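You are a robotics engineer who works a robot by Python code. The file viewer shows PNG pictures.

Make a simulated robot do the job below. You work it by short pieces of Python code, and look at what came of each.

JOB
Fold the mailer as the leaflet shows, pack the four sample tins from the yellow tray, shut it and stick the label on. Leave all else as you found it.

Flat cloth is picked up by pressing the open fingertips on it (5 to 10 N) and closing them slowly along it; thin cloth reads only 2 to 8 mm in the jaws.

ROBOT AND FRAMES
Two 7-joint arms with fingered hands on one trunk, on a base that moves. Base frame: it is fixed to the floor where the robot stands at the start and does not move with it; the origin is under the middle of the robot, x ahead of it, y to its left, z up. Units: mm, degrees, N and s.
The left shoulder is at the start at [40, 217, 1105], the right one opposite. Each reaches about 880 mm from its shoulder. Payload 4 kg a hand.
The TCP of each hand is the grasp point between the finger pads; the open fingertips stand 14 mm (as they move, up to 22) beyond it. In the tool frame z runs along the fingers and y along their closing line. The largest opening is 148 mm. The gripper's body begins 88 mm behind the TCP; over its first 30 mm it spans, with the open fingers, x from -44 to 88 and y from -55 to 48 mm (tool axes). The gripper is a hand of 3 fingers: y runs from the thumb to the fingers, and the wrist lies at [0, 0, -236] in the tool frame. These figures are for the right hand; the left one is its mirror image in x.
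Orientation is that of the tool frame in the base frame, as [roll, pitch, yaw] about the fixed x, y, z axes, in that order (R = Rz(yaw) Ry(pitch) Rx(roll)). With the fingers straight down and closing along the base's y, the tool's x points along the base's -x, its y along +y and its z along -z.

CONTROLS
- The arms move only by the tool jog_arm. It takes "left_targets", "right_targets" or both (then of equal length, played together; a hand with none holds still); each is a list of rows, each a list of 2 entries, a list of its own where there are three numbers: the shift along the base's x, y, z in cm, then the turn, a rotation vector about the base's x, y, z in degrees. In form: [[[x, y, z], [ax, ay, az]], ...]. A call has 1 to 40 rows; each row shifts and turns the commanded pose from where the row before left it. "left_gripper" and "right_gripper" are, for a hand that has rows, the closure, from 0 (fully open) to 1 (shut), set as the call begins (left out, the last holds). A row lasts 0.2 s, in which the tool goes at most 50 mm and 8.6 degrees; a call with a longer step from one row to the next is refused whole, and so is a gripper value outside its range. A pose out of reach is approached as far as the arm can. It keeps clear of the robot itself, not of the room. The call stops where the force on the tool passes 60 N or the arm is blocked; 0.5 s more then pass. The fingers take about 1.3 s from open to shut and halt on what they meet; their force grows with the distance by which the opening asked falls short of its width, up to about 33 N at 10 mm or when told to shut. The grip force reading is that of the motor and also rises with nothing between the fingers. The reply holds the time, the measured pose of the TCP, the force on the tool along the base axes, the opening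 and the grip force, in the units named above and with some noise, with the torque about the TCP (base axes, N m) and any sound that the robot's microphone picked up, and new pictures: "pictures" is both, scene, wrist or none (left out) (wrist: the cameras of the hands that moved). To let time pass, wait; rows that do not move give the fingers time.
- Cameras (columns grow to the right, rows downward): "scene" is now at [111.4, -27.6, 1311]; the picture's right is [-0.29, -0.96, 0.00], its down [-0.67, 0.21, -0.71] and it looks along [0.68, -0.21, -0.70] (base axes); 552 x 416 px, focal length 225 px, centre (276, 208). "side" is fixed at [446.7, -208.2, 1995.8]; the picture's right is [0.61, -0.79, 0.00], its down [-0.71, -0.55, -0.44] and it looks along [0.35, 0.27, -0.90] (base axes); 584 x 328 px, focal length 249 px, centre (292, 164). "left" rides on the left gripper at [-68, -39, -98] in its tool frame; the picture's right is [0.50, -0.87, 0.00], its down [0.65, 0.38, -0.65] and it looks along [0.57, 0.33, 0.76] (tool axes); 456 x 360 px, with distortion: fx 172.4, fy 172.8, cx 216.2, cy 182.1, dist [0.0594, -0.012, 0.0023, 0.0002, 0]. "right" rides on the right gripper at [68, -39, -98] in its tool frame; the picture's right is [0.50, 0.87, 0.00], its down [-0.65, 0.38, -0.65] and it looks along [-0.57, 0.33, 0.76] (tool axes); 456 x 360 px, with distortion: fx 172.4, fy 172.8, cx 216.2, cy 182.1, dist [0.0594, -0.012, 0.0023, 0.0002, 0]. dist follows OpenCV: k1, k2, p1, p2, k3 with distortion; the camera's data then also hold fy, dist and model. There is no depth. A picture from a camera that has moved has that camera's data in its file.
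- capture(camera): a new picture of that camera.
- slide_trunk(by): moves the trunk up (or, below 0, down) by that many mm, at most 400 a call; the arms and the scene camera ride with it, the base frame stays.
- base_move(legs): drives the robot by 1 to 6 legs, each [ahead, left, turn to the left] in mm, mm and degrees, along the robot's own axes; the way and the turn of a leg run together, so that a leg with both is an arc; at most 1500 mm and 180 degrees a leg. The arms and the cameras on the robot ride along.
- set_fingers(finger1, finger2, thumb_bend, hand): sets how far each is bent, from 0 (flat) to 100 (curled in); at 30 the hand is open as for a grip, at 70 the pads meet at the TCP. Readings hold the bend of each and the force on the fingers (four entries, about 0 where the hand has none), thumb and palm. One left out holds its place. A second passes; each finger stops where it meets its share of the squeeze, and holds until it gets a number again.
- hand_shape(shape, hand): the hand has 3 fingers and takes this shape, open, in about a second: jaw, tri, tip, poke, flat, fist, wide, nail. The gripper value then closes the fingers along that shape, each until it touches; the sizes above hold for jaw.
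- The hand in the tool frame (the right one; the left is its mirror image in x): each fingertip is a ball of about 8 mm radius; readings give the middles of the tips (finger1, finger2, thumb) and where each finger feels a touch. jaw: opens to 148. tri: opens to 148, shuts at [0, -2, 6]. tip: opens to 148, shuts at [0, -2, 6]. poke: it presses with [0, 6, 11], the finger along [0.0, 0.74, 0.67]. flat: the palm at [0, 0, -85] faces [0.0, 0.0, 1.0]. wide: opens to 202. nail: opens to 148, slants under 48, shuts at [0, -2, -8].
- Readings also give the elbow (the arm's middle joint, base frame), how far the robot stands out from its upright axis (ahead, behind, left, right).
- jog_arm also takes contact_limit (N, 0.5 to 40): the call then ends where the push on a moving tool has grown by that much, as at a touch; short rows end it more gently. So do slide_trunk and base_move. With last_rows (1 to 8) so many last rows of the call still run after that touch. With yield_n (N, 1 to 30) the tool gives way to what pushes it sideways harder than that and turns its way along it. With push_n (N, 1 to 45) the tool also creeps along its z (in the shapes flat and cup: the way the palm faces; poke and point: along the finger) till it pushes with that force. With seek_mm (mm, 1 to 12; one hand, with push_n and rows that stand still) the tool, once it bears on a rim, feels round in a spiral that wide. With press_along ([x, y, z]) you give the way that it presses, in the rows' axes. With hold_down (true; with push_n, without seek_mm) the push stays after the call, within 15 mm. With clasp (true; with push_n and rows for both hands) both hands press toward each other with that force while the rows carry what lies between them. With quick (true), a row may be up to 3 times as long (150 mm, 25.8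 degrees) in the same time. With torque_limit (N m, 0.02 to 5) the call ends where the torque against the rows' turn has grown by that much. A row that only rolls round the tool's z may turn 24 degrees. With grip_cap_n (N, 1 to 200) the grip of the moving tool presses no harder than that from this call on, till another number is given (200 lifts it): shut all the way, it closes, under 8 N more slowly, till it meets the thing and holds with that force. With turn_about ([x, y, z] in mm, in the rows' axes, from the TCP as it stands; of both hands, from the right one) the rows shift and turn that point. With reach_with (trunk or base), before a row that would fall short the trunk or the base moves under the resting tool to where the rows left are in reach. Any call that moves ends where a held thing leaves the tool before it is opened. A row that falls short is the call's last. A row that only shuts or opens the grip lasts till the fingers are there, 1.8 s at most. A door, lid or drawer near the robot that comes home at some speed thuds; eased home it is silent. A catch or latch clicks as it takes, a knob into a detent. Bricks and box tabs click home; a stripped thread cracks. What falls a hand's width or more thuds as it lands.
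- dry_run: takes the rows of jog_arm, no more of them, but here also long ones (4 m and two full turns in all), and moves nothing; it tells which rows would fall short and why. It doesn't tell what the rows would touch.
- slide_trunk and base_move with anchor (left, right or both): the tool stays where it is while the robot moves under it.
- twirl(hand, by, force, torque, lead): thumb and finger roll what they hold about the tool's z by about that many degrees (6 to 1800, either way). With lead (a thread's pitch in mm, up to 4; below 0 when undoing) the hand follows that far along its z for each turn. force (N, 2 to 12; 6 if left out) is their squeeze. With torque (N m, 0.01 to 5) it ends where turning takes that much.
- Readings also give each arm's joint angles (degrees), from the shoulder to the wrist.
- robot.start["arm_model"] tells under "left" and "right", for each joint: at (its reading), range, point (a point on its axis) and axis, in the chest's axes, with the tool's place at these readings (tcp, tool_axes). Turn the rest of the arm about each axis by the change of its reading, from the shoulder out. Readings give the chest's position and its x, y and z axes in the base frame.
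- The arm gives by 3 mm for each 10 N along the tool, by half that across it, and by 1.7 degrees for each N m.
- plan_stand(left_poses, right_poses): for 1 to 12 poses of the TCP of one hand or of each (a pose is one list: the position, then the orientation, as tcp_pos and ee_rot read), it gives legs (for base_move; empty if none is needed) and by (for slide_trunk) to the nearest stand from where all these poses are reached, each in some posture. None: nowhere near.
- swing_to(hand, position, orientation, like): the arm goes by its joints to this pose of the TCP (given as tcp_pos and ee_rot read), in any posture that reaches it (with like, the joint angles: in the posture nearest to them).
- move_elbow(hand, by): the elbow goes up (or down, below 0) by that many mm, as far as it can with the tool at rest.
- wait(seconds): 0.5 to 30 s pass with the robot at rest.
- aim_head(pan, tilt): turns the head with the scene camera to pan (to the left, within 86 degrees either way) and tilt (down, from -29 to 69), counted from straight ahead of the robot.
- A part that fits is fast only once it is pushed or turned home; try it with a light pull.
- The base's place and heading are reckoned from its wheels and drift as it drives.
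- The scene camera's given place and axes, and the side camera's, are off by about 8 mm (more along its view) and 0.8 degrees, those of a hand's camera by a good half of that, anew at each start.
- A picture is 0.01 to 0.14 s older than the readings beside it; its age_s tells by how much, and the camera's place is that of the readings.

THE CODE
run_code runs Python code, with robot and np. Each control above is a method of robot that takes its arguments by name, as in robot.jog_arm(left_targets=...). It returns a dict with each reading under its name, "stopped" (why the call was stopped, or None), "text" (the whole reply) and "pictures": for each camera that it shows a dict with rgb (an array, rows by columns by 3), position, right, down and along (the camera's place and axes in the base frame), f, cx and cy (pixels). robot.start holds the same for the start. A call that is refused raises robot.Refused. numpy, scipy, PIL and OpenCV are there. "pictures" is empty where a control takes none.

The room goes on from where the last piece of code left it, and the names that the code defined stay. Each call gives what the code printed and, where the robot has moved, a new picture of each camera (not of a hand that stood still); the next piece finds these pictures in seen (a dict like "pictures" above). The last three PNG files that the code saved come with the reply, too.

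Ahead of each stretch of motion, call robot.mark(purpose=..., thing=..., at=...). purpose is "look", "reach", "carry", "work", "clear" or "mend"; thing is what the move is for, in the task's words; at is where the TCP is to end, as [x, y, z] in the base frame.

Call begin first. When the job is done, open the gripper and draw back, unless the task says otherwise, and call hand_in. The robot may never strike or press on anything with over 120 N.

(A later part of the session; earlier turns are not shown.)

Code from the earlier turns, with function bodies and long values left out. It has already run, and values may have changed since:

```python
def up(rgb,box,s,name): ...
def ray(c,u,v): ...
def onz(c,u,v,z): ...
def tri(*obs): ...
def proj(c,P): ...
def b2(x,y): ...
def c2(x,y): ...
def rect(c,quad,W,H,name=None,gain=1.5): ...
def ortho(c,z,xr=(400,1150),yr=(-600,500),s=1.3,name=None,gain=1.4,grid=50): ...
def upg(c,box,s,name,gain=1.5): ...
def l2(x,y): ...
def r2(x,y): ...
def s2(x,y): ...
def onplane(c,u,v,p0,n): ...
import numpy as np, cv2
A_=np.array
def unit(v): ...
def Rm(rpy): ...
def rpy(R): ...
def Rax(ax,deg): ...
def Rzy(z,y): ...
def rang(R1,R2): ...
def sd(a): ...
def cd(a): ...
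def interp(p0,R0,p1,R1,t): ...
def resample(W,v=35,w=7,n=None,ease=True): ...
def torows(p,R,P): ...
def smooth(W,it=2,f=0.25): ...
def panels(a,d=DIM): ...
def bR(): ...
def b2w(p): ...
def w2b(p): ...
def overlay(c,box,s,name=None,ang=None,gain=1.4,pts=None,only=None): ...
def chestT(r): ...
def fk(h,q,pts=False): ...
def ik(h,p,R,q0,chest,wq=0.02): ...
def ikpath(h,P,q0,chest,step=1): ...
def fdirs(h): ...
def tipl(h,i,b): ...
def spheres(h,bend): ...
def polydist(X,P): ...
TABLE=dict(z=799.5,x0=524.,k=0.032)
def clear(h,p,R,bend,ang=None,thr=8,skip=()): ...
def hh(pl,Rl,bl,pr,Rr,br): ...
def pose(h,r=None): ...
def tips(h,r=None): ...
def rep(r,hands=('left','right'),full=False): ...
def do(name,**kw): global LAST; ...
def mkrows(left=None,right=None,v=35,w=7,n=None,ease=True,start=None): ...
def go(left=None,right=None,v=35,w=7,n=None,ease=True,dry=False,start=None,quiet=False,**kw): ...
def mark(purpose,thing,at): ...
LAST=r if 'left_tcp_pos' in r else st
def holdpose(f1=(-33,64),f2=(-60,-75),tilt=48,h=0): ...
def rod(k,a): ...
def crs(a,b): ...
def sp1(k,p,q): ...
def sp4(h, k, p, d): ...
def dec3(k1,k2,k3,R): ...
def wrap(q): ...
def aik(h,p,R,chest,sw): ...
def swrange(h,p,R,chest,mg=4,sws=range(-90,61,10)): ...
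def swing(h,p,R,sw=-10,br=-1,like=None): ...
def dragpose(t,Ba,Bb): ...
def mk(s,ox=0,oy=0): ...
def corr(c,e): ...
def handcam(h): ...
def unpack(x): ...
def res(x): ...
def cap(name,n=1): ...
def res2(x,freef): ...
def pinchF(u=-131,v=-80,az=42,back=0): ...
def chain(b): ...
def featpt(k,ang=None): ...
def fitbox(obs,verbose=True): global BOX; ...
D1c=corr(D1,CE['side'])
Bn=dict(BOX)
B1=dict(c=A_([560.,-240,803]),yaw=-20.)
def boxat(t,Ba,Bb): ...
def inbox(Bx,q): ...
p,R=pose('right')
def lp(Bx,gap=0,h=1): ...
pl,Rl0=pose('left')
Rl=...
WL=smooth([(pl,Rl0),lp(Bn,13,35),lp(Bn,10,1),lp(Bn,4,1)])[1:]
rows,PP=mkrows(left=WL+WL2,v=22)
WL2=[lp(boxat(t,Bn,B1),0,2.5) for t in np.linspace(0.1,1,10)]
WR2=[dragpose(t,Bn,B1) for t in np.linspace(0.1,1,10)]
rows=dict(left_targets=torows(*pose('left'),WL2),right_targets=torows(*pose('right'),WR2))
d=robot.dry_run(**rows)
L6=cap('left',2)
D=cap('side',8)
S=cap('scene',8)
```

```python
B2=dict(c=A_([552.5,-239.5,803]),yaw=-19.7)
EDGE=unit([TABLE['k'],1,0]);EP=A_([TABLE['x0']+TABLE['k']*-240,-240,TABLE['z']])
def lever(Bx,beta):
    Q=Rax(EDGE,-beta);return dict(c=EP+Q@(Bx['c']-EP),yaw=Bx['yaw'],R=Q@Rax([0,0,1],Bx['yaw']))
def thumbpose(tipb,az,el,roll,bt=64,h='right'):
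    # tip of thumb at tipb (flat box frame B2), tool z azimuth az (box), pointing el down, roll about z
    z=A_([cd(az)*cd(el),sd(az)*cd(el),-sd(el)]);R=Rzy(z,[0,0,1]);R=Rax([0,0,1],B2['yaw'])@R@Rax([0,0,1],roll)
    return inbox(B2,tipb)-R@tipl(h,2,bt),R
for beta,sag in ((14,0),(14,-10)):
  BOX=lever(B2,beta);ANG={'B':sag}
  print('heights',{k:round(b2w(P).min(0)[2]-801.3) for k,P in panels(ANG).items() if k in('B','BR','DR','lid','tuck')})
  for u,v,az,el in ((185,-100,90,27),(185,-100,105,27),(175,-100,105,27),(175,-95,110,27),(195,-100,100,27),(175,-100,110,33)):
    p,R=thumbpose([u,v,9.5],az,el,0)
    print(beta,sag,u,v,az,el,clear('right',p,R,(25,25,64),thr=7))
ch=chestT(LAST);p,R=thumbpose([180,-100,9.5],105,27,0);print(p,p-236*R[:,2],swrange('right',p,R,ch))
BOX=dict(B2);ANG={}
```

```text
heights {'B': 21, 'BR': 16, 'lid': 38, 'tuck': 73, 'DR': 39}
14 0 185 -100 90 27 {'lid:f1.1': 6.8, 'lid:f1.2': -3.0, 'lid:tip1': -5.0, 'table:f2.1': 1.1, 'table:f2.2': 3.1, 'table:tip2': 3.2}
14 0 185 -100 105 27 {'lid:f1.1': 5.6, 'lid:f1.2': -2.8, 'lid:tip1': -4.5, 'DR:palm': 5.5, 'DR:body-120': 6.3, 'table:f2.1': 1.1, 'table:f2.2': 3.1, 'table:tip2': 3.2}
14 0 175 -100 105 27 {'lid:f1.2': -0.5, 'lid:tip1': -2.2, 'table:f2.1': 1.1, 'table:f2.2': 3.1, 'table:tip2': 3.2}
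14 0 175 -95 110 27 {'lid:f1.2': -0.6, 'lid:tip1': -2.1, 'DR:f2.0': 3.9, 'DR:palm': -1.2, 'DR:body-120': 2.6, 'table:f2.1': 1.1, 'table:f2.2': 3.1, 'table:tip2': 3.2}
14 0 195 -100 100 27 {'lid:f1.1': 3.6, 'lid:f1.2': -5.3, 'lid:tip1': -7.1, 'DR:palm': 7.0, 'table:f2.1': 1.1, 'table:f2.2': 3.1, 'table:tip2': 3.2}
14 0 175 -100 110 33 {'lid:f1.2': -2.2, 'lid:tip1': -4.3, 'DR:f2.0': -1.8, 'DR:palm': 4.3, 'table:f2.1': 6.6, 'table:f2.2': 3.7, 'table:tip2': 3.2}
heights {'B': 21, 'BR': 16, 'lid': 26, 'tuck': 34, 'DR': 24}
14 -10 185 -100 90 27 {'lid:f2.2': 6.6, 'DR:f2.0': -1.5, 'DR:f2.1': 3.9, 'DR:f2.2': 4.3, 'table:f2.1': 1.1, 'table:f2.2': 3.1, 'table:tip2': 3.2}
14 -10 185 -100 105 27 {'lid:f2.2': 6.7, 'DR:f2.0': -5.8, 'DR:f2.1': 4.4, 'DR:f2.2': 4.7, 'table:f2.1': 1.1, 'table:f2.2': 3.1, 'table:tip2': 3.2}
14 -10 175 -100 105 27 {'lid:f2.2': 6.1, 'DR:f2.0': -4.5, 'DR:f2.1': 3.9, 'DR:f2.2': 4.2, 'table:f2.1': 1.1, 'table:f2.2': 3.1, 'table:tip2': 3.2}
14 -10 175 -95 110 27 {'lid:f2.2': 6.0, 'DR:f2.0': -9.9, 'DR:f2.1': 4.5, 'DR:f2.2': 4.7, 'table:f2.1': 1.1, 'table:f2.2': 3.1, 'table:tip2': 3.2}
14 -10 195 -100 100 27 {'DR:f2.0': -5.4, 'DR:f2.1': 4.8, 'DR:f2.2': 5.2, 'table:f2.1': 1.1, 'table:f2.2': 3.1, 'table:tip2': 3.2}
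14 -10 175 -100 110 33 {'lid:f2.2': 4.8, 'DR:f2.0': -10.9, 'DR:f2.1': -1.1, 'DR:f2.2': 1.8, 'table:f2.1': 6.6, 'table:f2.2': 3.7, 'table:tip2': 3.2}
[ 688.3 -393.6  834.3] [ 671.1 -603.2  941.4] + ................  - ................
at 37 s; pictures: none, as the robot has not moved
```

```python
from scipy.optimize import minimize
def dists(h,p,R,bend,PN,skipf=None):
    S,N=spheres(h,bend);X=p+S[:,:3]@R.T;D_=[]
    for n,P in PN.items():
        if n[0]=='_': continue
        d=polydist(X,b2w(P))-S[:,3]-1
        if skipf:
            d=np.where([skipf(n,k) for k in N],99,d)
        D_.append(d)
    dx=np.maximum(0,TABLE['x0']+TABLE['k']*X[:,1]-X[:,0]);dz=X[:,2]-TABLE['z']
    D_.append(np.where(dx>0,np.hypot(dx,np.maximum(0,np.maximum(dz,-dz-30))),dz)-S[:,3])
    return np.concatenate(D_),X,S[:,3]
def ppt(PN,n,q): return (PN['_'+n]@np.r_[q,1])[:3]
BOX=dict(B2);ANG={}
HL=holdpose(f1=(-20,70),f2=(-55,-67));SL,_=spheres('left',(30,30,68));XL=HL[0]+SL[:,:3]@HL[1].T
SH=dict(right=ch[0]+[38,-215,-2],left=ch[0]+[38,218,-2])
bendR=(22,22,64)
def lidpose(x,PN): return thumbpose(ppt(PN,'lid',[x[3],x[4],-10]),x[0],x[1],x[2],bendR[2])
def cost(x,PN,xp):
    p,R=lidpose(x,PN);d,X,r=dists('right',p,R,bendR,PN,lambda n,k:k in('tip2','f2.2') and n in('lid','DR'))
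    d2=(np.linalg.norm(X[:,None]-XL[None],axis=2)-r[:,None]-SL[:,3][None]).min(1)
    wd=np.linalg.norm(p-236*R[:,2]-SH['right'])
    return np.sum(np.maximum(0,12-d)**2)+np.sum(np.maximum(0,25-d2)**2)+max(0,wd-615)**2+0.02*np.sum((x-xp)**2*[1,1,.3,2,2])+max(0,-107-x[4])**2*3+0.02*(x[3]-175)**2
x=A_([92,29,0,175,-104.]);SOL={}
for B in (8,15,25,40,55,70,85,100,110,120,130):
    PN=panels({'B':B});x=minimize(cost,x,args=(PN,x.copy()),method='Powell',options=dict(xtol=.3,ftol=.01,maxfev=500)).x;SOL[B]=x.copy()
    p,R=lidpose(x,PN);print(B,x,clear('right',p,R,bendR,{'B':B},thr=8),hh(*HL,(30,30,68),p,R,bendR),swrange('right',p,R,ch)[20:])
```

```text
8 [  69.8   91.2    5.7  177.7 -106.7] {'lid:f2.2': -8.6, 'lid:tip2': 1.0, 'DR:f2.2': -3.0, 'DR:tip2': 1.3, 'SR:tip1': 7.9, 'table:f2.2': 3.1, 'table:tip2': -2.1} (128, 'tip1', 'tip1') - ###########77773 [86, 17, -90, 46, -126, 106, -49] [73, 13, -49, 46, 98, -130, -155]
15 [  72.4   90.     4.7  180.1 -107.1] {'lid:f2.1': 7.3, 'lid:f2.2': -8.9, 'lid:tip2': 1.0, 'DR:f2.2': -3.2, 'DR:tip2': 1.2} (134, 'tip1', 'tip1') - ##########777773 [87, 18, -90, 47, -125, 105, -53] [73, 14, -49, 47, 99, -131, -158]
25 [  69.1   90.     4.8  178.4 -107. ] {'lid:f2.1': 4.4, 'lid:f2.2': -9.0, 'lid:tip2': 1.0, 'DR:f2.2': -3.1, 'DR:tip2': 1.2} (127, 'tip2', 'tip1') - 6###########7773 [88, 20, -90, 51, -125, 107, -48] [77, 17, -59, 51, 109, -129, -151]
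40 [  64.4   90.     4.9  168.3 -105.7] {'lid:f2.1': -1.8, 'lid:f2.2': -8.8, 'lid:tip2': 1.0, 'DR:f2.1': 7.5, 'DR:f2.2': -1.4, 'DR:tip2': 1.5} (109, 'tip2', 'tip1') - ...6##########77 [95, 22, -101, 60, -113, 102, -34] [90, 23, -90, 60, 125, -109, -147]
55 [  17.9   84.6  -43.2  170.6 -104.5] {'lid:f1.0': -5.0, 'lid:f2.1': 6.6, 'lid:f2.2': -8.6, 'lid:tip2': 1.0, 'DR:f2.1': 4.2, 'DR:f2.2': -8.7, 'DR:tip2': 2.0} (89, 'f2.2', 'tip0') - ..6############3 [96, 20, -100, 62, -115, 98, 150] [92, 20, -90, 62, 121, -106, 34]
70 [ 10.9  68.7 -41.6 170.4 -81.9] {'lid:f1.0': -4.9, 'lid:f2.1': 5.6, 'lid:f2.2': -9.1, 'lid:tip2': 1.0} (63, 'f2.0', 'cam') - ...6###########3 [115, 17, -130, 86, -100, 64, -165] [92, 25, -89, 86, 103, -102, 61]
85 [ 10.3  39.6 -41.  171.8 -78.3] {'lid:f1.0': -5.5, 'lid:f1.1': -3.1, 'lid:f2.2': -8.7, 'lid:tip2': 1.0} (34, 'f2.0', 'cam') - ###############3 [51, 13, -43, 114, 129, 143, 134] [70, 25, -71, 114, 72, -129, 85]
100 [ 10.1  38.1 -40.3 172.2 -73.1] {'lid:f1.0': -4.9, 'lid:f2.1': 5.9, 'lid:f2.2': -9.3, 'lid:tip2': 1.0} (24, 'f2.1', 'f0.1') - ###############3 [50, 12, -46, 119, 119, 152, 129] [69, 24, -72, 119, 75, -138, 94]
110 [ 30.7  21.3 -20.  188.2 -42.8] {'lid:f1.0': -7.8, 'lid:f2.1': 4.5, 'lid:f2.2': -8.8, 'lid:tip2': 1.0, 'tuck:f1.0': 6.5, 'DR:f1.0': 3.5} (11, 'palm', 'cam') - ###############3 [61, 31, -73, 131, 150, 107, -162] [61, 31, -73, 131, 39, -107, 86]
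120 [  29.8    7.   -18.6  216.1 -100.9] {'lid:f2.2': -9.4, 'lid:tip2': 1.0, 'DR:f2.1': 6.3, 'DR:f2.2': -8.8, 'DR:tip2': 3.8} (24, 'palm', 'tip0') - 4444444444444433 
130 [  39.4  -23.7   -4.   202.6 -106.1] {'lid:f2.2': -6.6, 'lid:tip2': 1.0, 'DR:f2.2': -8.8, 'DR:tip2': 1.4} (41, 'body-120', 'tip0') - #############73. [15, 40, -54, 123, 84, 50, -90] [15, 40, -54, 123, -70, -50, 116]
at 37 s; pictures: none, as the robot has not moved
```

```python
import itertools
def evalpose(x,PN,bend):
    p,R=thumbpose(ppt(PN,'lid',[x[3],x[4],-10]),x[0],x[1],x[2],bend[2])
    S,N=SPH;X=p+S[:,:3]@R.T;Xb=w2b(X);r=S[:,3];dm=np.full(len(X),99.)
    for n in ('base','B','BR','lid','DR','tuck','SR','IR'): dm=np.minimum(dm,polydist(Xb,PN[n])-r-1)
    dm=np.minimum(dm,X[:,2]-TABLE['z']-r)
    dm=dm+BON
    d2=(np.linalg.norm(X[:,None]-XL[None],axis=2)-r[:,None]-SL[:,3][None]).min()
    wd=np.linalg.norm(p-236*R[:,2]-SH['right'])
    i=dm.argmin()
    return min(dm[i],d2-15,625-wd),N[i]
for bendR in ((22,22,64),(40,22,60)):
  SPH=spheres('right',bendR);BON=A_([14 if k=='tip2' else 12 if k=='f2.2' else 6 if k=='f2.1' else 0 for k in SPH[1]])
  for B in (12,30,55,80,100,115,128):
    PN=panels({'B':B});L=[]
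    for az,el,ro,u in itertools.product((85,95,105,115),(10,20,30,40),range(-120,1,15),(175,195)):
        if abs(ro+B)>70: continue
        x=(az,el,ro,u,-106);s_,n_=evalpose(x,PN,bendR);L.append((round(s_,1),x[:4],n_))
    L.sort(reverse=True);print(bendR,B,L[:6])
```

```text
(22, 22, 64) 12 [(np.float64(4.3), (85, 20, 0, 195), 'f2.0'), (np.float64(3.4), (95, 30, 0, 175), 'f2.0'), (np.float64(3.2), (85, 30, -15, 175), 'f2.1'), (np.float64(2.8), (85, 30, 0, 175), 'f2.1'), (np.float64(2.2), (85, 30, -30, 175), 'f2.0'), (np.float64(0.9), (95, 20, 0, 175), 'f2.0')]
(22, 22, 64) 30 [(np.float64(12.4), (85, 10, -15, 195), 'f2.0'), (np.float64(10.1), (95, 20, -15, 175), 'f2.0'), (np.float64(8.7), (85, 20, -15, 175), 'f2.1'), (np.float64(8.7), (85, 20, -30, 175), 'f2.0'), (np.float64(8.4), (95, 20, -30, 175), 'f2.0'), (np.float64(6.2), (95, 20, -15, 195), 'f2.0')]
(22, 22, 64) 55 [(np.float64(14.8), (95, 10, -45, 195), 'f2.2'), (np.float64(14.8), (95, 10, -60, 195), 'f2.2'), (np.float64(14.2), (95, 20, -45, 175), 'f2.2'), (np.float64(13.5), (95, 20, -60, 175), 'f2.0'), (np.float64(12.8), (85, 10, -45, 195), 'f2.0'), (np.float64(12.7), (85, 10, -60, 195), 'f2.0')]
(22, 22, 64) 80 [(np.float64(15.0), (105, 10, -30, 195), 'tip2'), (np.float64(15.0), (105, 10, -30, 175), 'tip2'), (np.float64(15.0), (95, 20, -90, 195), 'tip2'), (np.float64(15.0), (95, 10, -75, 195), 'tip2'), (np.float64(15.0), (95, 10, -75, 175), 'tip2'), (np.float64(15.0), (95, 10, -90, 195), 'tip2')]
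(22, 22, 64) 100 [(np.float64(15.0), (115, 20, -45, 195), 'tip2'), (np.float64(15.0), (115, 20, -45, 175), 'tip2'), (np.float64(15.0), (115, 10, -30, 195), 'tip2'), (np.float64(15.0), (115, 10, -30, 175), 'tip2'), (np.float64(15.0), (115, 10, -45, 195), 'tip2'), (np.float64(15.0), (115, 10, -45, 175), 'tip2')]
(22, 22, 64) 115 [(np.float64(15.0), (115, 20, -45, 195), 'tip2'), (np.float64(15.0), (115, 20, -45, 175), 'tip2'), (np.float64(15.0), (115, 20, -60, 195), 'tip2'), (np.float64(15.0), (115, 20, -60, 175), 'tip2'), (np.float64(15.0), (115, 10, -45, 195), 'tip2'), (np.float64(15.0), (115, 10, -45, 175), 'tip2')]
(22, 22, 64) 128 [(np.float64(15.0), (115, 30, -60, 195), 'tip2'), (np.float64(15.0), (115, 30, -60, 175), 'tip2'), (np.float64(15.0), (115, 20, -60, 195), 'tip2'), (np.float64(15.0), (115, 20, -60, 175), 'tip2'), (np.float64(15.0), (115, 20, -75, 195), 'tip2'), (np.float64(15.0), (115, 20, -75, 175), 'tip2')]
(40, 22, 60) 12 [(np.float64(5.7), (85, 20, 0, 175), 'f2.1'), (np.float64(4.8), (95, 20, 0, 175), 'f2.0'), (np.float64(1.9), (95, 20, -15, 175), 'cam'), (np.float64(1.9), (85, 20, -15, 175), 'cam'), (np.float64(0.7), (85, 20, 0, 195), 'f2.0'), (np.float64(0.6), (95, 30, 0, 175), 'f2.1')]
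(40, 22, 60) 30 [(np.float64(10.6), (95, 10, -15, 175), 'cam'), (np.float64(10.6), (85, 10, -15, 175), 'cam'), (np.float64(7.6), (85, 10, -15, 195), 'f2.0'), (np.float64(7.2), (85, 10, 0, 195), 'tip1'), (np.float64(6.0), (85, 20, -15, 175), 'f2.1'), (np.float64(6.0), (85, 20, -30, 175), 'f2.0')]
(40, 22, 60) 55 [(np.float64(14.5), (105, 20, -60, 195), 'f2.2'), (np.float64(14.5), (105, 20, -60, 175), 'f2.2'), (np.float64(14.4), (95, 10, -60, 195), 'f2.2'), (np.float64(14.3), (105, 10, -45, 175), 'f1.0'), (np.float64(14.3), (95, 10, -45, 195), 'f2.2'), (np.float64(14.3), (95, 10, -45, 175), 'f2.2')]
(40, 22, 60) 80 [(np.float64(15.0), (105, 20, -90, 195), 'tip2'), (np.float64(14.8), (95, 10, -75, 195), 'f2.2'), (np.float64(14.8), (95, 10, -75, 175), 'f2.2'), (np.float64(14.8), (95, 10, -90, 195), 'f2.2'), (np.float64(14.8), (95, 10, -90, 175), 'f2.2'), (np.float64(14.7), (105, 10, -15, 195), 'f2.2')]
(40, 22, 60) 100 [(np.float64(15.0), (115, 10, -30, 175), 'tip2'), (np.float64(15.0), (115, 10, -45, 195), 'tip2'), (np.float64(15.0), (115, 10, -45, 175), 'tip2'), (np.float64(15.0), (105, 20, -45, 195), 'tip2'), (np.float64(15.0), (105, 20, -45, 175), 'tip2'), (np.float64(15.0), (105, 10, -45, 195), 'tip2')]
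(40, 22, 60) 115 [(np.float64(15.0), (115, 20, -60, 195), 'tip2'), (np.float64(15.0), (115, 20, -60, 175), 'tip2'), (np.float64(15.0), (115, 10, -45, 195), 'tip2'), (np.float64(15.0), (115, 10, -45, 175), 'tip2'), (np.float64(15.0), (115, 10, -60, 195), 'tip2'), (np.float64(15.0), (115, 10, -60, 175), 'tip2')]
(40, 22, 60) 128 [(np.float64(15.0), (115, 20, -60, 175), 'tip2'), (np.float64(15.0), (115, 20, -75, 195), 'tip2'), (np.float64(15.0), (115, 20, -75, 175), 'tip2'), (np.float64(15.0), (115, 10, -60, 195), 'tip2'), (np.float64(15.0), (115, 10, -75, 195), 'tip2'), (np.float64(15.0), (105, 20, -60, 195), 'tip2')]
at 37 s; pictures: none, as the robot has not moved
```

```python
BOX=dict(B2);ANG={}
pr,Rr=pose('right');pl,Rl=pose('left')
HL=holdpose(f1=(-20,70),f2=(-55,-67),h=9)
WL=smooth([(pl,Rl),(pl+[-10,0,28],Rl),(HL[0]+[-25,5,28],HL[1]),HL])[1:]
n=9;PL=resample([(pl,Rl)]+WL,22,6,n)
PR=[(pr+A_([-7,0,0])*min(1,max(0,(i-1)/4)),Rr) for i in range(n)]
rows=dict(left_targets=torows(pl,Rl,PL),right_targets=torows(pr,Rr,PR))
d=robot.dry_run(**rows);print(d['text'])
print([hh(*a,(30,30,68),*b,(70,70,70))[0] for a,b in zip(PL,PR)])
if 'every row is in reach' in d['text']:
    mark('reach','mailer floor',HL[0])
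    r=do('jog_arm',**rows);rep(r)
    p,R=pose('left')
    r=go(left=[(p-[0,0,16],R)],v=2,ease=False,contact_limit=3)
D=cap('side',3);S=cap('scene',2);L6=cap('left',2)
overlay(D,(240,160,420,328),6,'a.png');overlay(S,(130,90,430,330),4,'b.png');overlay(L6,(0,0,456,360),2.5,'c.png');
```

```text
every row is in reach
left fingertips at the last pose, as now bent (base frame): [[558.0, -167.0, 821.0], [479.0, -285.0, 821.0], [548.0, -246.0, 860.0]]
right fingertips at the last pose, as now bent (base frame): [[392.0, -284.0, 811.0], [398.0, -292.0, 811.0], [396.0, -288.0, 798.0]]
[47, 42, 34, 28, 30, 39, 48, 55, 59]
t 38.9 stopped: None
  left p [538.1, -238.7, 855.7] rot [-132.0, -0.1, -124.1] F [-0.6, -0.1, -0.7] T [0.01, -0.04, -0.01] w 73.7 gf 0.0 bend [30.0, 30.0, 69.0] ff [0.1, 0.0, 0.0, 0.0, 0.1, 0.1]
    q [71.0, 27.6, -85.5, 122.6, 55.4, -84.9, -90.6] elbow [377.6, 137.4, 999.2] tips(box) [[-18.4, 70.6, 18.2], [-54.2, -67.3, 19.2], [-1.7, -7.3, 57.3]]
  right p [391.2, -290.6, 807.1] rot [89.7, -0.3, 123.5] F [0.0, -0.3, -0.6] T [0.01, -0.04, 0.0] w 4.2 gf 32.5 bend [71.0, 71.0, 68.0] ff [0.0, 0.0, 0.1, 0.0, 30.1, 0.1]
    q [4.2, 45.8, -63.9, 131.8, -56.1, -43.3, 100.7] elbow [90.3, -680.6, 833.6] tips(box) [[-136.4, -96.3, 8.0], [-128.0, -102.0, 7.8], [-131.7, -98.0, -4.9]]
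  >> right_touch: [-, -, [-0.3, -4.4, 4.6]]
  >> left joints allow a turn about the tool's z of: [140.0, -230.0]
  >> right joints allow a turn about the tool's z of: [40.0, -310.0]
t 40.7 stopped: stopped in row 7 (left hand): the force on the tool changed by as much as was asked; the commanded pose now lies on the row's line, as far along as the tool got
  left p [536.8, -238.2, 848.4] rot [-132.0, -0.1, -124.1] F [-0.2, 0.7, 0.8] T [-0.02, 0.0, -0.02] w 73.4 gf 0.1 bend [30.0, 30.0, 69.0] ff [0.3, 0.3, 0.0, 0.1, 0.0, 0.1]
    q [70.1, 27.5, -85.9, 122.1, 54.1, -84.3, -90.8] elbow [374.0, 139.4, 990.9] tips(box) [[-19.8, 70.6, 10.9], [-53.6, -67.3, 11.5], [-3.1, -7.3, 50.0]]
  >> left_touch: [[-74.8, 47.6, 11.8], -, -]
  >> right_touch: [-, -, [0.0, -5.5, 4.7]]
  >> left joints allow a turn about the tool's z of: [140.0, -220.0]
  >> stopped in row 7 (left hand): the force on the tool changed by as much as was asked; the commanded pose now lies on the row's line, as far along as the tool got
at 41 s; pictures: scene, right, left, side, a.png, b.png, c.png
```

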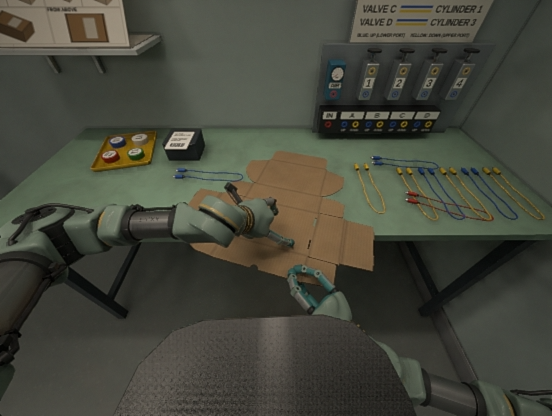

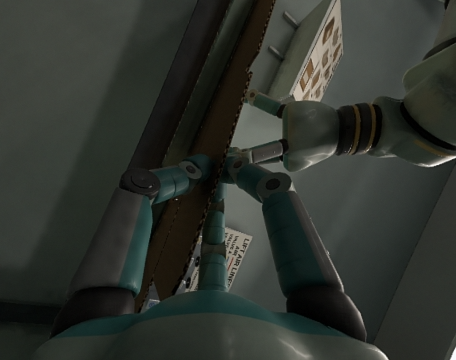

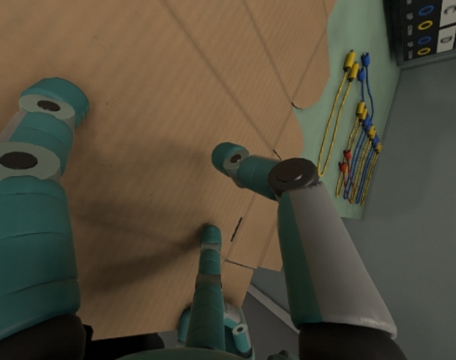

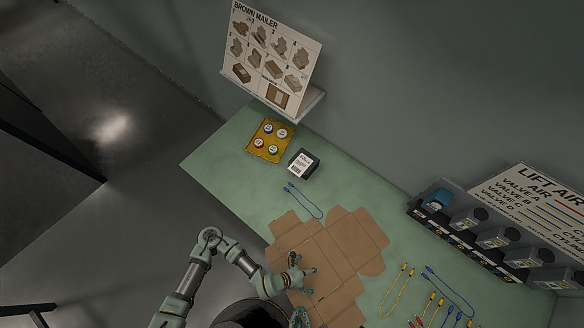

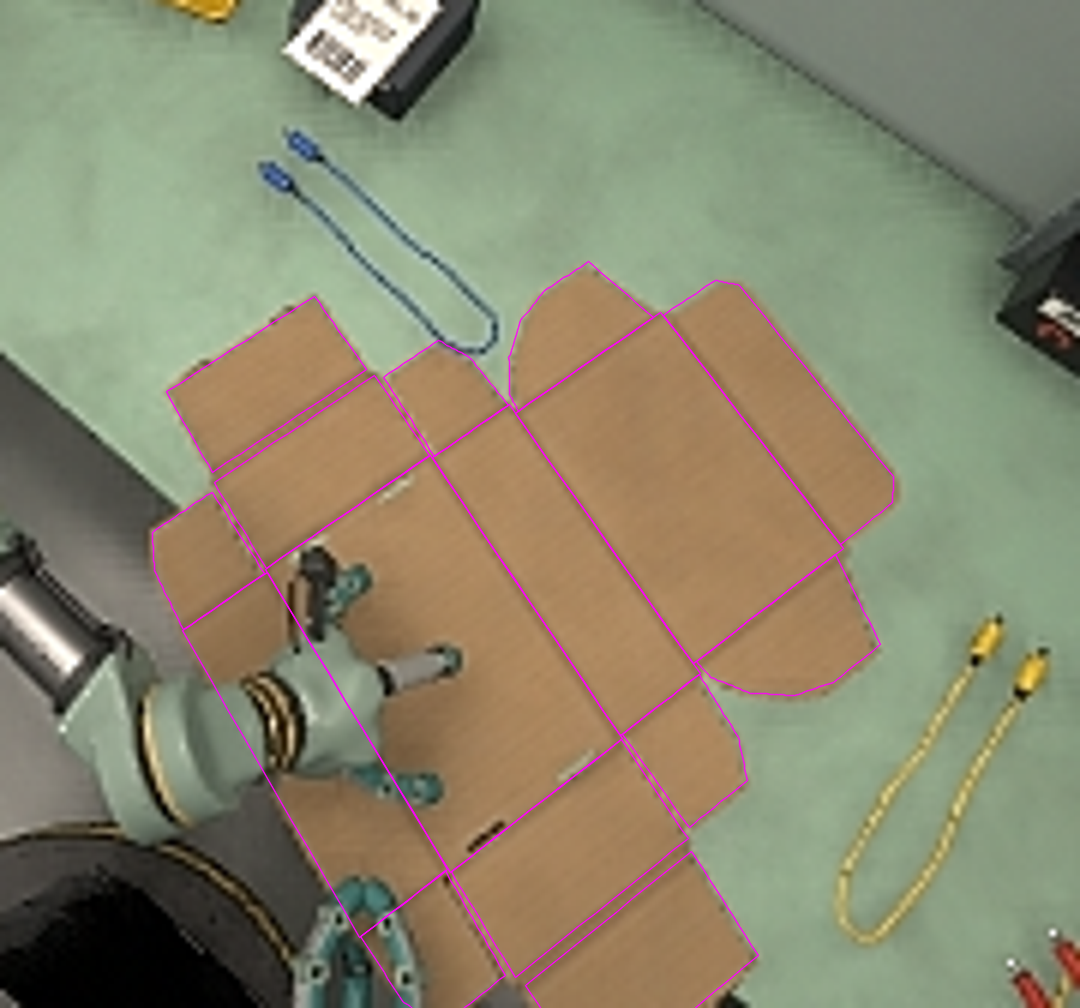

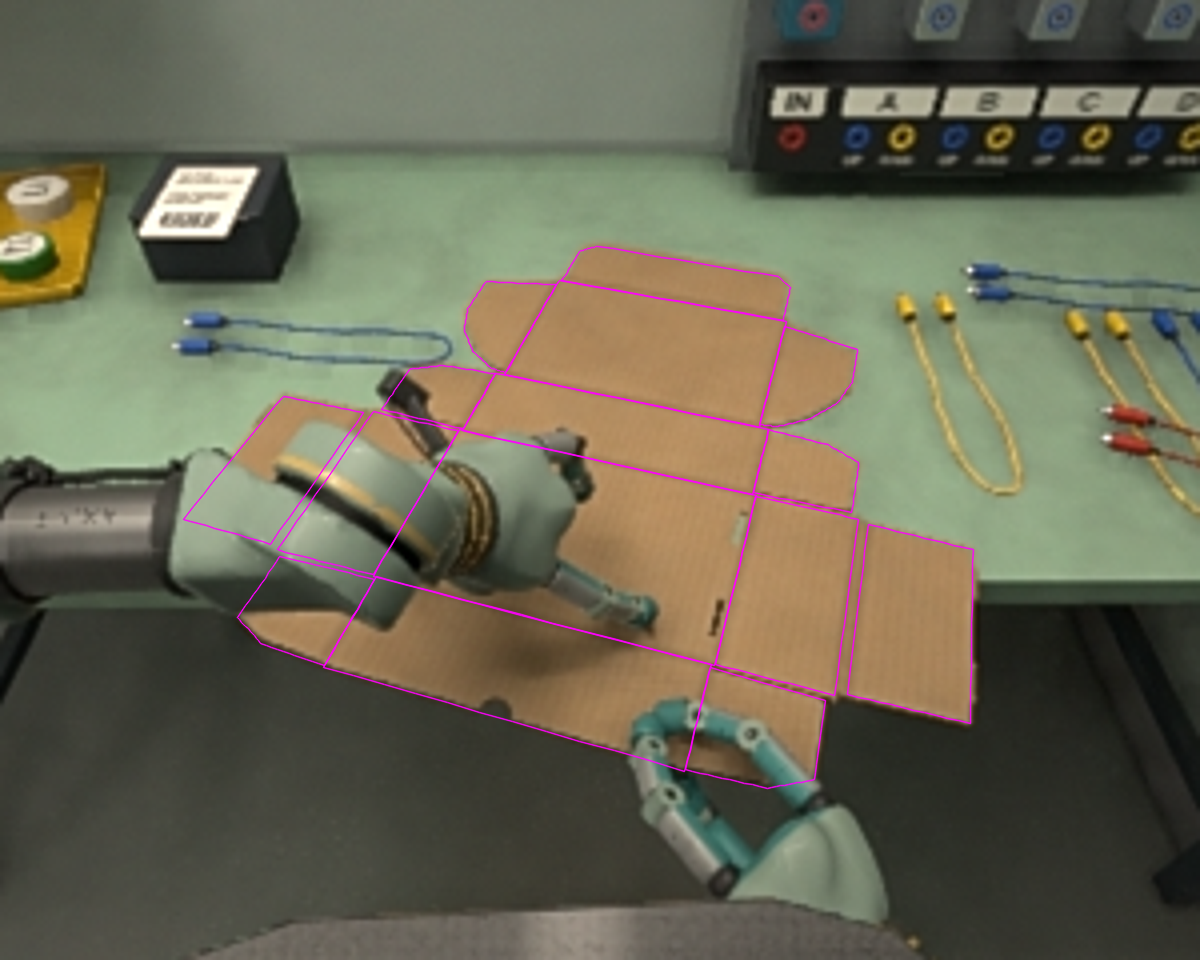

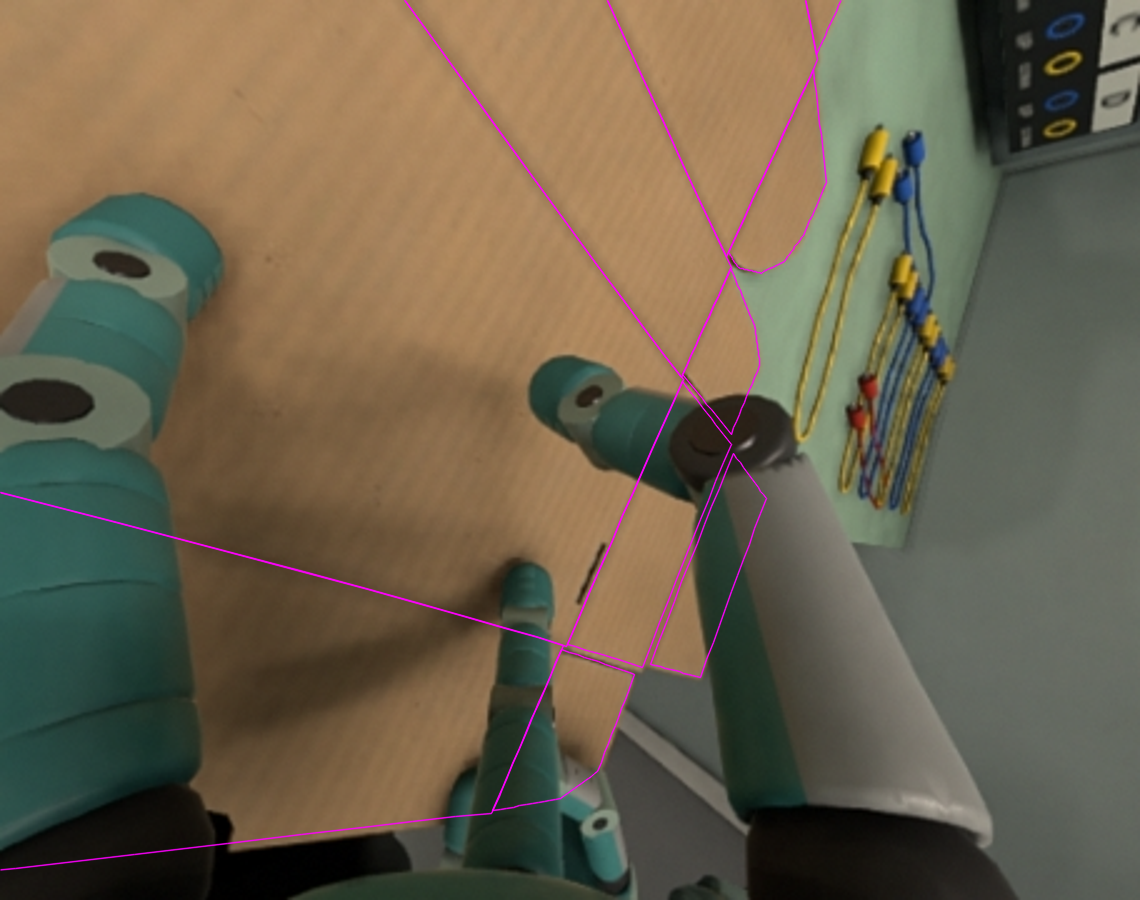

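```python
bendR=(22,22,62)
pr,Rr=pose('right')
print(hh(*pose('left'),(30,30,68),pr,Rr,bendR),clear('right',pr,Rr,bendR))
PRE=thumbpose([177,-200,14],92,26,-3,62)
out=pr+bR()@A_([-30,-55,0])
Rmid=interp(pr,Rr,*PRE,0.25)[1]
W=smooth([(pr,Rr),(out,Rr),(out+bR()@A_([-6,-20,45]),Rr),(out+bR()@A_([40,-45,85]),Rmid),(PRE[0]+bR()@A_([-70,-15,60]),PRE[1]),(PRE[0]+[0,0,12],PRE[1]),PRE])[1:]
PP=go(right=W,dry=True,v=32)['right']
for P in PP: print(P[0],hh(*pose('left'),(30,30,68),*P,bendR)[0],clear('right',*P,bendR,thr=12),swrange('right',*P,ch)[20:])
```

```text
(67, 'f1.2', 'tip2') {}
dry 17 rows: right hand would fall short: row 2, 3, 4, 5, 6 (row 2: the arm would meet the robot's body; short by 11.0 mm and 0.0 degrees; another posture of the arm reaches the last pose; with reach_with the robot looks for a place from which the rows are in reach)
right fingertips at the last pose, as now bent (base frame): [[648.0, -480.0, 844.0], [658.0, -483.0, 843.0], [652.0, -486.0, 832.0]]
[ 379.8 -300.8  807. ] 79 {'F:f2.2': 12.0, 'F:tip2': 10.2} - #############333 [1, 48, -62, 134, 100, 43, -100] [-8, 43, -49, 134, -56, -32, 92]
[ 357.3 -321.1  808.7] 103 {'FR:f2.2': 10.9, 'FR:tip2': 8.5} - ##############33 [-14, 47, -46, 136, 100, 31, -97] [-14, 47, -46, 136, -64, -31, 98]
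[ 339.7 -338.8  824.3] 122 {'FR:f2.2': 8.3, 'FR:tip2': 4.6} - ###############3 [-28, 42, -29, 140, 112, 17, -103] [-28, 42, -29, 140, -60, -17, 85]
[ 337.9 -351.8  851.1] 126 {} - 4444444444444444 
[ 349.9 -369.2  872.5] 129 {} - 4444444444444443 
[ 372.2 -385.5  884.5] 128 {} - 4444444444444433 
[ 398.7 -399.3  890.2] 126 {} - 4444444444444333 
[ 426.1 -412.1  893.7] 128 {} - #############333 [-11, 48, 4, 135, -106, 44, 135] [-11, 48, 4, 135, 96, -44, -22]
[ 453.8 -424.3  896.2] 135 {} - ##########5#7333 [-3, 52, 0, 127, -99, 49, 128] [-2, 44, 6, 127, 107, -60, -23]
[ 481.9 -436.   897.6] 143 {} - ##########5#3333 [7, 54, -5, 119, -93, 55, 120] [7, 47, 2, 119, 115, -66, -26]
[ 510.1 -447.4  898.2] 149 {} - ##########553333 [17, 55, -12, 110, -89, 62, 112] [16, 48, -4, 110, 122, -72, -28]
[ 538.5 -458.4  897.5] 158 {} - ##########55#333 [28, 55, -20, 100, -87, 69, 104] [25, 48, -10, 100, 127, -79, -32]
[ 567.  -468.5  894.4] 168 {} - ##########55#333 [44, 58, -41, 90, -75, 67, 95] [34, 48, -17, 90, 132, -85, -35]
[ 595.3 -477.2  887.8] 177 {} - #########5555333 [52, 55, -47, 78, -75, 75, 87] [40, 41, -13, 78, 132, -99, -33]
[ 621.6 -482.3  874.1] 181 {} - #########555##33 [57, 50, -52, 67, -75, 79, 79] [48, 43, -28, 67, 137, -93, -44]
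[ 645.7 -485.5  855.7] 184 {} - ########5555##33 [60, 46, -55, 56, -75, 83, 72] [52, 40, -31, 56, 139, -95, -50]
[ 650.8 -486.2  842.3] 182 {'table:f2.1': 7.4, 'table:f2.2': 7.7, 'table:tip2': 7.7} - ########5555##33 [60, 44, -55, 52, -75, 84, 69] [53, 38, -32, 52, 139, -95, -53]
at 41 s; pictures: scene, side
```

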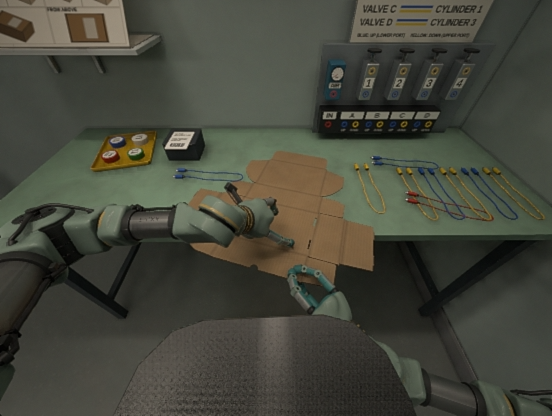

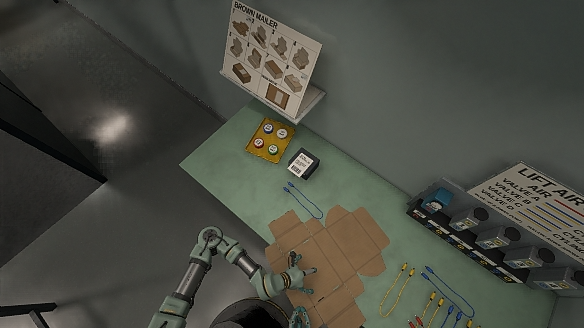

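```python
SCH=A_([[0,92,26,-3],[12,92,25,-3],[30,93,20,-18],[55,97,18,-42],[80,105,18,-52],[100,113,18,-55],[115,116,18,-58],[135,119,20,-63]])
def arcB(B,u=177,v=-106,off=0):
    az,el,ro=[np.interp(B,SCH[:,0],SCH[:,i]) for i in (1,2,3)]
    return thumbpose(ppt(panels({'B':B}),'lid',[u,v,-10-off]),az,el,ro,62)
W=smooth([(pr,Rr),thumbpose([-160,-120,-15],76,0,0,62),thumbpose([-176,-130,-8],88,3,0,62),thumbpose([-172,-150,60],92,14,0,62),thumbpose([-40,-175,75],92,22,0,62),thumbpose([150,-200,50],92,26,-3,62),PRE])[1:]
PP=go(right=W,dry=True,v=32)['right']
for P in PP: print(P[0],hh(*pose('left'),(30,30,68),*P,bendR)[0],clear('right',*P,bendR,thr=12),swrange('right',*P,ch)[20:])
ALL=PP+[thumbpose([177,-106,10],92,26,-3,62)]+[arcB(B) for B in range(15,131,10)]
print(robot.dry_run(right_targets=torows(pr,Rr,ALL))['text'])
```

```text
dry 20 rows: right hand would fall short: row 3, 4, 5, 6, 7 (row 3: the arm would meet the robot's body; short by 4.0 mm and 2.0 degrees; another posture of the arm reaches the last pose; with reach_with the robot looks for a place from which the rows are in reach)
right fingertips at the last pose, as now bent (base frame): [[648.0, -480.0, 844.0], [658.0, -483.0, 843.0], [652.0, -486.0, 832.0]]
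[ 386.  -293.1  807.6] 72 {'F:f2.2': 11.3, 'F:tip2': 9.6} - #############333 [2, 48, -60, 133, 104, 37, -99] [-7, 43, -47, 133, -53, -26, 87]
[ 375.7 -297.9  808.8] 82 {'F:f2.2': 10.1, 'F:tip2': 8.4, 'FR:f2.2': 11.2, 'FR:tip2': 11.9} - ##############33 [-7, 47, -45, 132, 111, 17, -94] [-7, 47, -45, 132, -61, -17, 95]
[ 365.5 -302.4  810.3] 82 {'F:f2.2': 8.9, 'F:tip2': 7.0, 'FR:f2.2': 9.1, 'FR:tip2': 7.6} - ##############33 [-12, 46, -35, 131, 155, 0, -127] [-12, 46, -35, 131, -25, 0, 52]
[ 355.6 -306.5  812.2] 81 {'F:f2.2': 11.9, 'F:tip2': 8.3, 'FR:f2.2': 11.0, 'FR:tip2': 8.7} - ########5#####33 [-15, 46, -28, 130, -68, 14, 91] [-19, 39, -18, 130, 109, -24, -68]
[ 346.5 -309.3  815.5] 79 {} - #########57###33 [-14, 47, -23, 129, -71, 25, 91] [-18, 39, -15, 129, 115, -36, -65]
[ 340.2 -314.3  833.8] 82 {} - ##########57##33 [-12, 49, -20, 132, -81, 33, 103] [-15, 42, -11, 132, 114, -44, -53]
[ 339.6 -321.4  863.1] 95 {} - ###########7#333 [-11, 45, -8, 137, -98, 50, 118] [-11, 45, -8, 137, 109, -50, -36]
[ 356.3 -335.   883.4] 108 {} - ############7333 [-4, 49, -7, 137, -99, 55, 125] [-4, 49, -7, 137, 110, -55, -26]
[ 380.6 -350.   893.1] 103 {} - ###########5#333 [2, 51, -8, 134, -97, 58, 126] [2, 51, -8, 134, 114, -58, -23]
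[ 406.8 -364.6  897. ] 100 {} - ###########53333 [8, 53, -10, 129, -95, 61, 124] [7, 45, -3, 129, 118, -72, -18]
[ 433.5 -379.   898.5] 102 {} - ###########53333 [14, 54, -13, 124, -93, 63, 121] [12, 46, -5, 124, 121, -75, -19]
[ 460.3 -393.2  898.4] 108 {} - ###########53333 [19, 54, -16, 118, -92, 66, 117] [17, 47, -8, 118, 123, -77, -21]
[ 487.1 -407.1  897. ] 120 {} - ###########5#333 [25, 54, -20, 111, -90, 69, 112] [25, 54, -20, 111, 128, -69, -30]
[ 514.  -420.9  894.5] 135 {} - ##########555333 [36, 60, -36, 104, -79, 62, 106] [26, 47, -13, 104, 128, -82, -27]
[ 540.9 -434.5  890.8] 141 {} - ##########555333 [41, 58, -40, 96, -77, 65, 100] [31, 47, -17, 96, 130, -84, -30]
[ 567.7 -448.   886.5] 151 {} - ##########555333 [47, 56, -44, 88, -76, 69, 94] [36, 46, -20, 88, 132, -86, -34]
[ 594.4 -461.2  880.9] 161 {} - #########5555#33 [52, 54, -48, 79, -75, 73, 88] [42, 45, -24, 79, 135, -89, -39]
[ 620.5 -473.9  872.5] 173 {} - #########555##33 [56, 50, -52, 69, -75, 78, 81] [47, 43, -27, 69, 137, -92, -44]
[ 642.3 -483.1  854.5] 180 {} - ########5555##33 [59, 46, -54, 58, -75, 82, 73] [51, 40, -31, 58, 138, -94, -50]
[ 650.8 -486.2  842.3] 182 {'table:f2.1': 7.4, 'table:f2.2': 7.7, 'table:tip2': 7.7} - ########5555##33 [60, 44, -55, 52, -75, 84, 69] [53, 38, -32, 52, 139, -95, -53]
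right hand would fall short: row 3, 4, 5, 6, 7, 8, 9, 10 (row 3: the arm would meet the robot's body; short by 4.0 mm and 2.0 degrees; another posture of the arm reaches the last pose; with reach_with the robot looks for a place from which the rows are in reach)
right fingertips at the last pose, as now bent (base frame): [[518.0, -355.0, 901.0], [523.0, -351.0, 909.0], [531.0, -353.0, 899.0]]
at 41 s; pictures: scene, side
```

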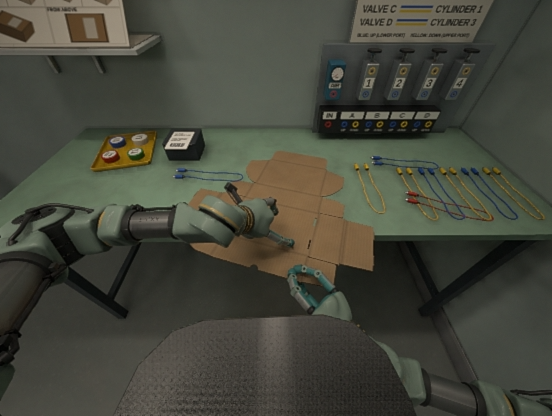

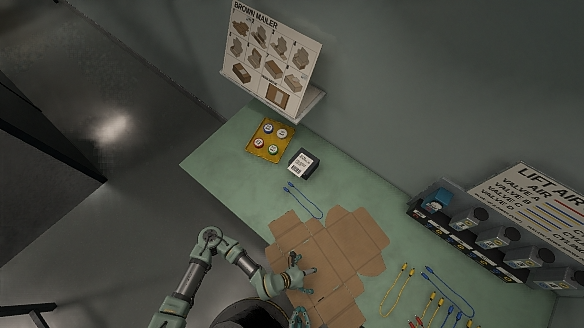

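```python
for nm,mid in (('a',[thumbpose([-138,-150,-20],74,0,0,62),thumbpose([-135,-222,-18],86,3,0,62),thumbpose([-125,-222,55],92,14,0,62)]),
               ('b',[thumbpose([-135,-150,-22],80,0,0,62),thumbpose([-132,-222,-18],90,0,0,62),thumbpose([-120,-222,55],92,8,0,62)])):
    W=smooth([(pr,Rr)]+mid+[thumbpose([0,-205,70],92,22,0,62),thumbpose([150,-200,50],92,26,-3,62),PRE])[1:]
    PP=go(right=W,dry=True,v=32)['right']
    for P in PP[:10]: print(P[0],hh(*pose('left'),(30,30,68),*P,bendR)[0],clear('right',*P,bendR,thr=10),swrange('right',*P,ch))
    ALL=PP+[thumbpose([177,-106,10],92,26,-3,62)]+[arcB(B) for B in range(15,131,10)]
    print(robot.dry_run(right_targets=torows(pr,Rr,ALL))['text'])
```

```text
dry 18 rows: right hand would fall short: row 5, 6, 7, 8, 9, 10, 11, 12, 13, 14, 15, 16, 17 (row 5: joint 7 at its end (1 is at the shoulder); short by 17.0 mm and 3.0 degrees; another posture of the arm reaches the last pose; with reach_with the robot looks for a place from which the rows are in reach)
right fingertips at the last pose, as now bent (base frame): [[648.0, -479.0, 843.0], [658.0, -483.0, 843.0], [652.0, -486.0, 832.0]]
[ 387.1 -299.2  806.9] 72 {} + ####5#########33  - ##############33 [-1, 48, -56, 132, 105, 33, -98] [-1, 48, -56, 132, -58, -33, 99]
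[ 378.8 -316.2  806.6] 84 {} + ##############33  - ##############33 [-13, 46, -36, 131, 110, 9, -88] [-13, 46, -36, 131, -66, -9, 96]
[ 370.3 -335.3  806.5] 98 {} + ###############3  - ########5######3 [-19, 44, -22, 128, -60, 13, 84] [-19, 44, -22, 128, 126, -13, -90]
[ 361.1 -361.2  807. ] 119 {} + ###############3  - #########5#7###3 [-22, 43, -10, 125, -64, 32, 82] [-23, 36, -3, 125, 124, -42, -71]
[ 352.9 -390.8  809.9] 143 {} + ###############3  - #########55##773 [-23, 44, -2, 121, -67, 47, 79] [-22, 29, 11, 121, 130, -67, -58]
[ 351.  -409.6  831.9] 156 {} + ##############33  - ##########55##33 [-22, 48, 4, 123, -71, 55, 86] [-21, 40, 9, 123, 135, -65, -56]
[ 358.4 -411.3  861.3] 155 {} + #############333  - ##########55#333 [-16, 46, 10, 126, -84, 67, 99] [-14, 38, 15, 126, 132, -78, -37]
[ 381.3 -414.8  881.3] 148 {} + ############3333  - ##########553333 [-8, 51, 6, 126, -86, 68, 106] [-6, 43, 12, 126, 131, -79, -30]
[ 410.8 -420.1  889.4] 141 {} + ############3333  - ##########553333 [1, 53, 1, 122, -86, 68, 108] [1, 46, 7, 122, 130, -80, -27]
[ 441.2 -425.8  892.8] 138 {} + ############3333  - ##########553333 [9, 55, -6, 117, -87, 70, 108] [9, 47, 1, 117, 130, -80, -26]
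right hand would fall short: row 5, 6, 7, 8, 9, 10, 11, 12, 13, 14, 15, 16, 17, 18, 19, 20, 21, 22, 23, 24, 25, 26, 27, 28, 29, 30, 31 (row 5: joint 7 at its end (1 is at the shoulder); short by 17.0 mm and 3.0 degrees; another posture of the arm reaches the last pose; with reach_with the robot looks for a place from which the rows are in reach)
right fingertips at the last pose, as now bent (base frame): [[518.0, -355.0, 901.0], [523.0, -351.0, 909.0], [531.0, -352.0, 899.0]]
dry 19 rows: right hand would fall short: row 5, 6, 7, 10, 11, 12, 13, 14, 15, 16, 17, 18 (row 5: joint 7 at its end (1 is at the shoulder); short by 5.0 mm and 1.0 degrees; another posture of the arm reaches the last pose; with reach_with the robot looks for a place from which the rows are in reach)
right fingertips at the last pose, as now bent (base frame): [[648.0, -479.0, 844.0], [657.0, -483.0, 844.0], [652.0, -486.0, 832.0]]
[ 388.5 -297.4  806.7] 71 {} + ####5#########33  - ##############33 [1, 48, -57, 132, 104, 34, -98] [1, 48, -57, 132, -58, -34, 100]
[ 383.2 -310.7  806. ] 79 {} + ######5#######33  - ##############33 [-10, 47, -40, 130, 110, 11, -89] [-10, 47, -40, 130, -65, -11, 97]
[ 377.6 -324.8  805.3] 88 {} + ###############3  - ###############3 [-15, 45, -27, 128, -53, 8, 79] [-15, 45, -27, 128, 131, -8, -97]
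[ 371.4 -341.9  805. ] 101 {} + ###############3  - #########57####3 [-17, 45, -18, 124, -59, 25, 79] [-20, 38, -10, 124, 123, -35, -74]
[ 363.2 -367.4  805.6] 120 {} + ###############3  - #########55#7773 [-18, 45, -10, 120, -61, 42, 75] [-20, 30, 4, 120, 130, -61, -63]
[ 355.4 -396.3  810.3] 143 {} + ###############3  - #########55###73 [-20, 45, -4, 116, -62, 55, 72] [-20, 38, 3, 116, 141, -64, -68]
[ 354.5 -413.3  833.7] 155 {} + ##############33  - #########555##33 [-19, 48, 1, 118, -65, 60, 77] [-17, 34, 13, 118, 140, -79, -52]
[ 363.  -415.   862.3] 153 {} + #############333  - #########555#333 [-15, 45, 8, 122, -78, 68, 91] [-13, 38, 14, 122, 138, -78, -43]
[ 386.  -418.3  881.3] 147 {} + #############333  - ##########55#333 [-9, 49, 6, 122, -80, 67, 99] [-7, 42, 11, 122, 135, -77, -36]
[ 415.1 -422.8  889.4] 140 {} + ############3333  - ##########553333 [0, 53, 1, 119, -82, 67, 104] [1, 45, 7, 119, 133, -78, -32]
right hand would fall short: row 5, 6, 7, 8, 9, 10, 11, 12, 13, 14, 15, 16, 17, 18, 19, 20, 21, 22, 23, 24, 25, 26, 27, 28, 29, 30, 31, 32 (row 5: joint 7 at its end (1 is at the shoulder); short by 5.0 mm and 1.0 degrees; another posture of the arm reaches the last pose; with reach_with the robot looks for a place from which the rows are in reach)
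right fingertips at the last pose, as now bent (base frame): [[517.0, -354.0, 902.0], [523.0, -351.0, 910.0], [531.0, -352.0, 900.0]]
at 41 s; pictures: scene, side
```

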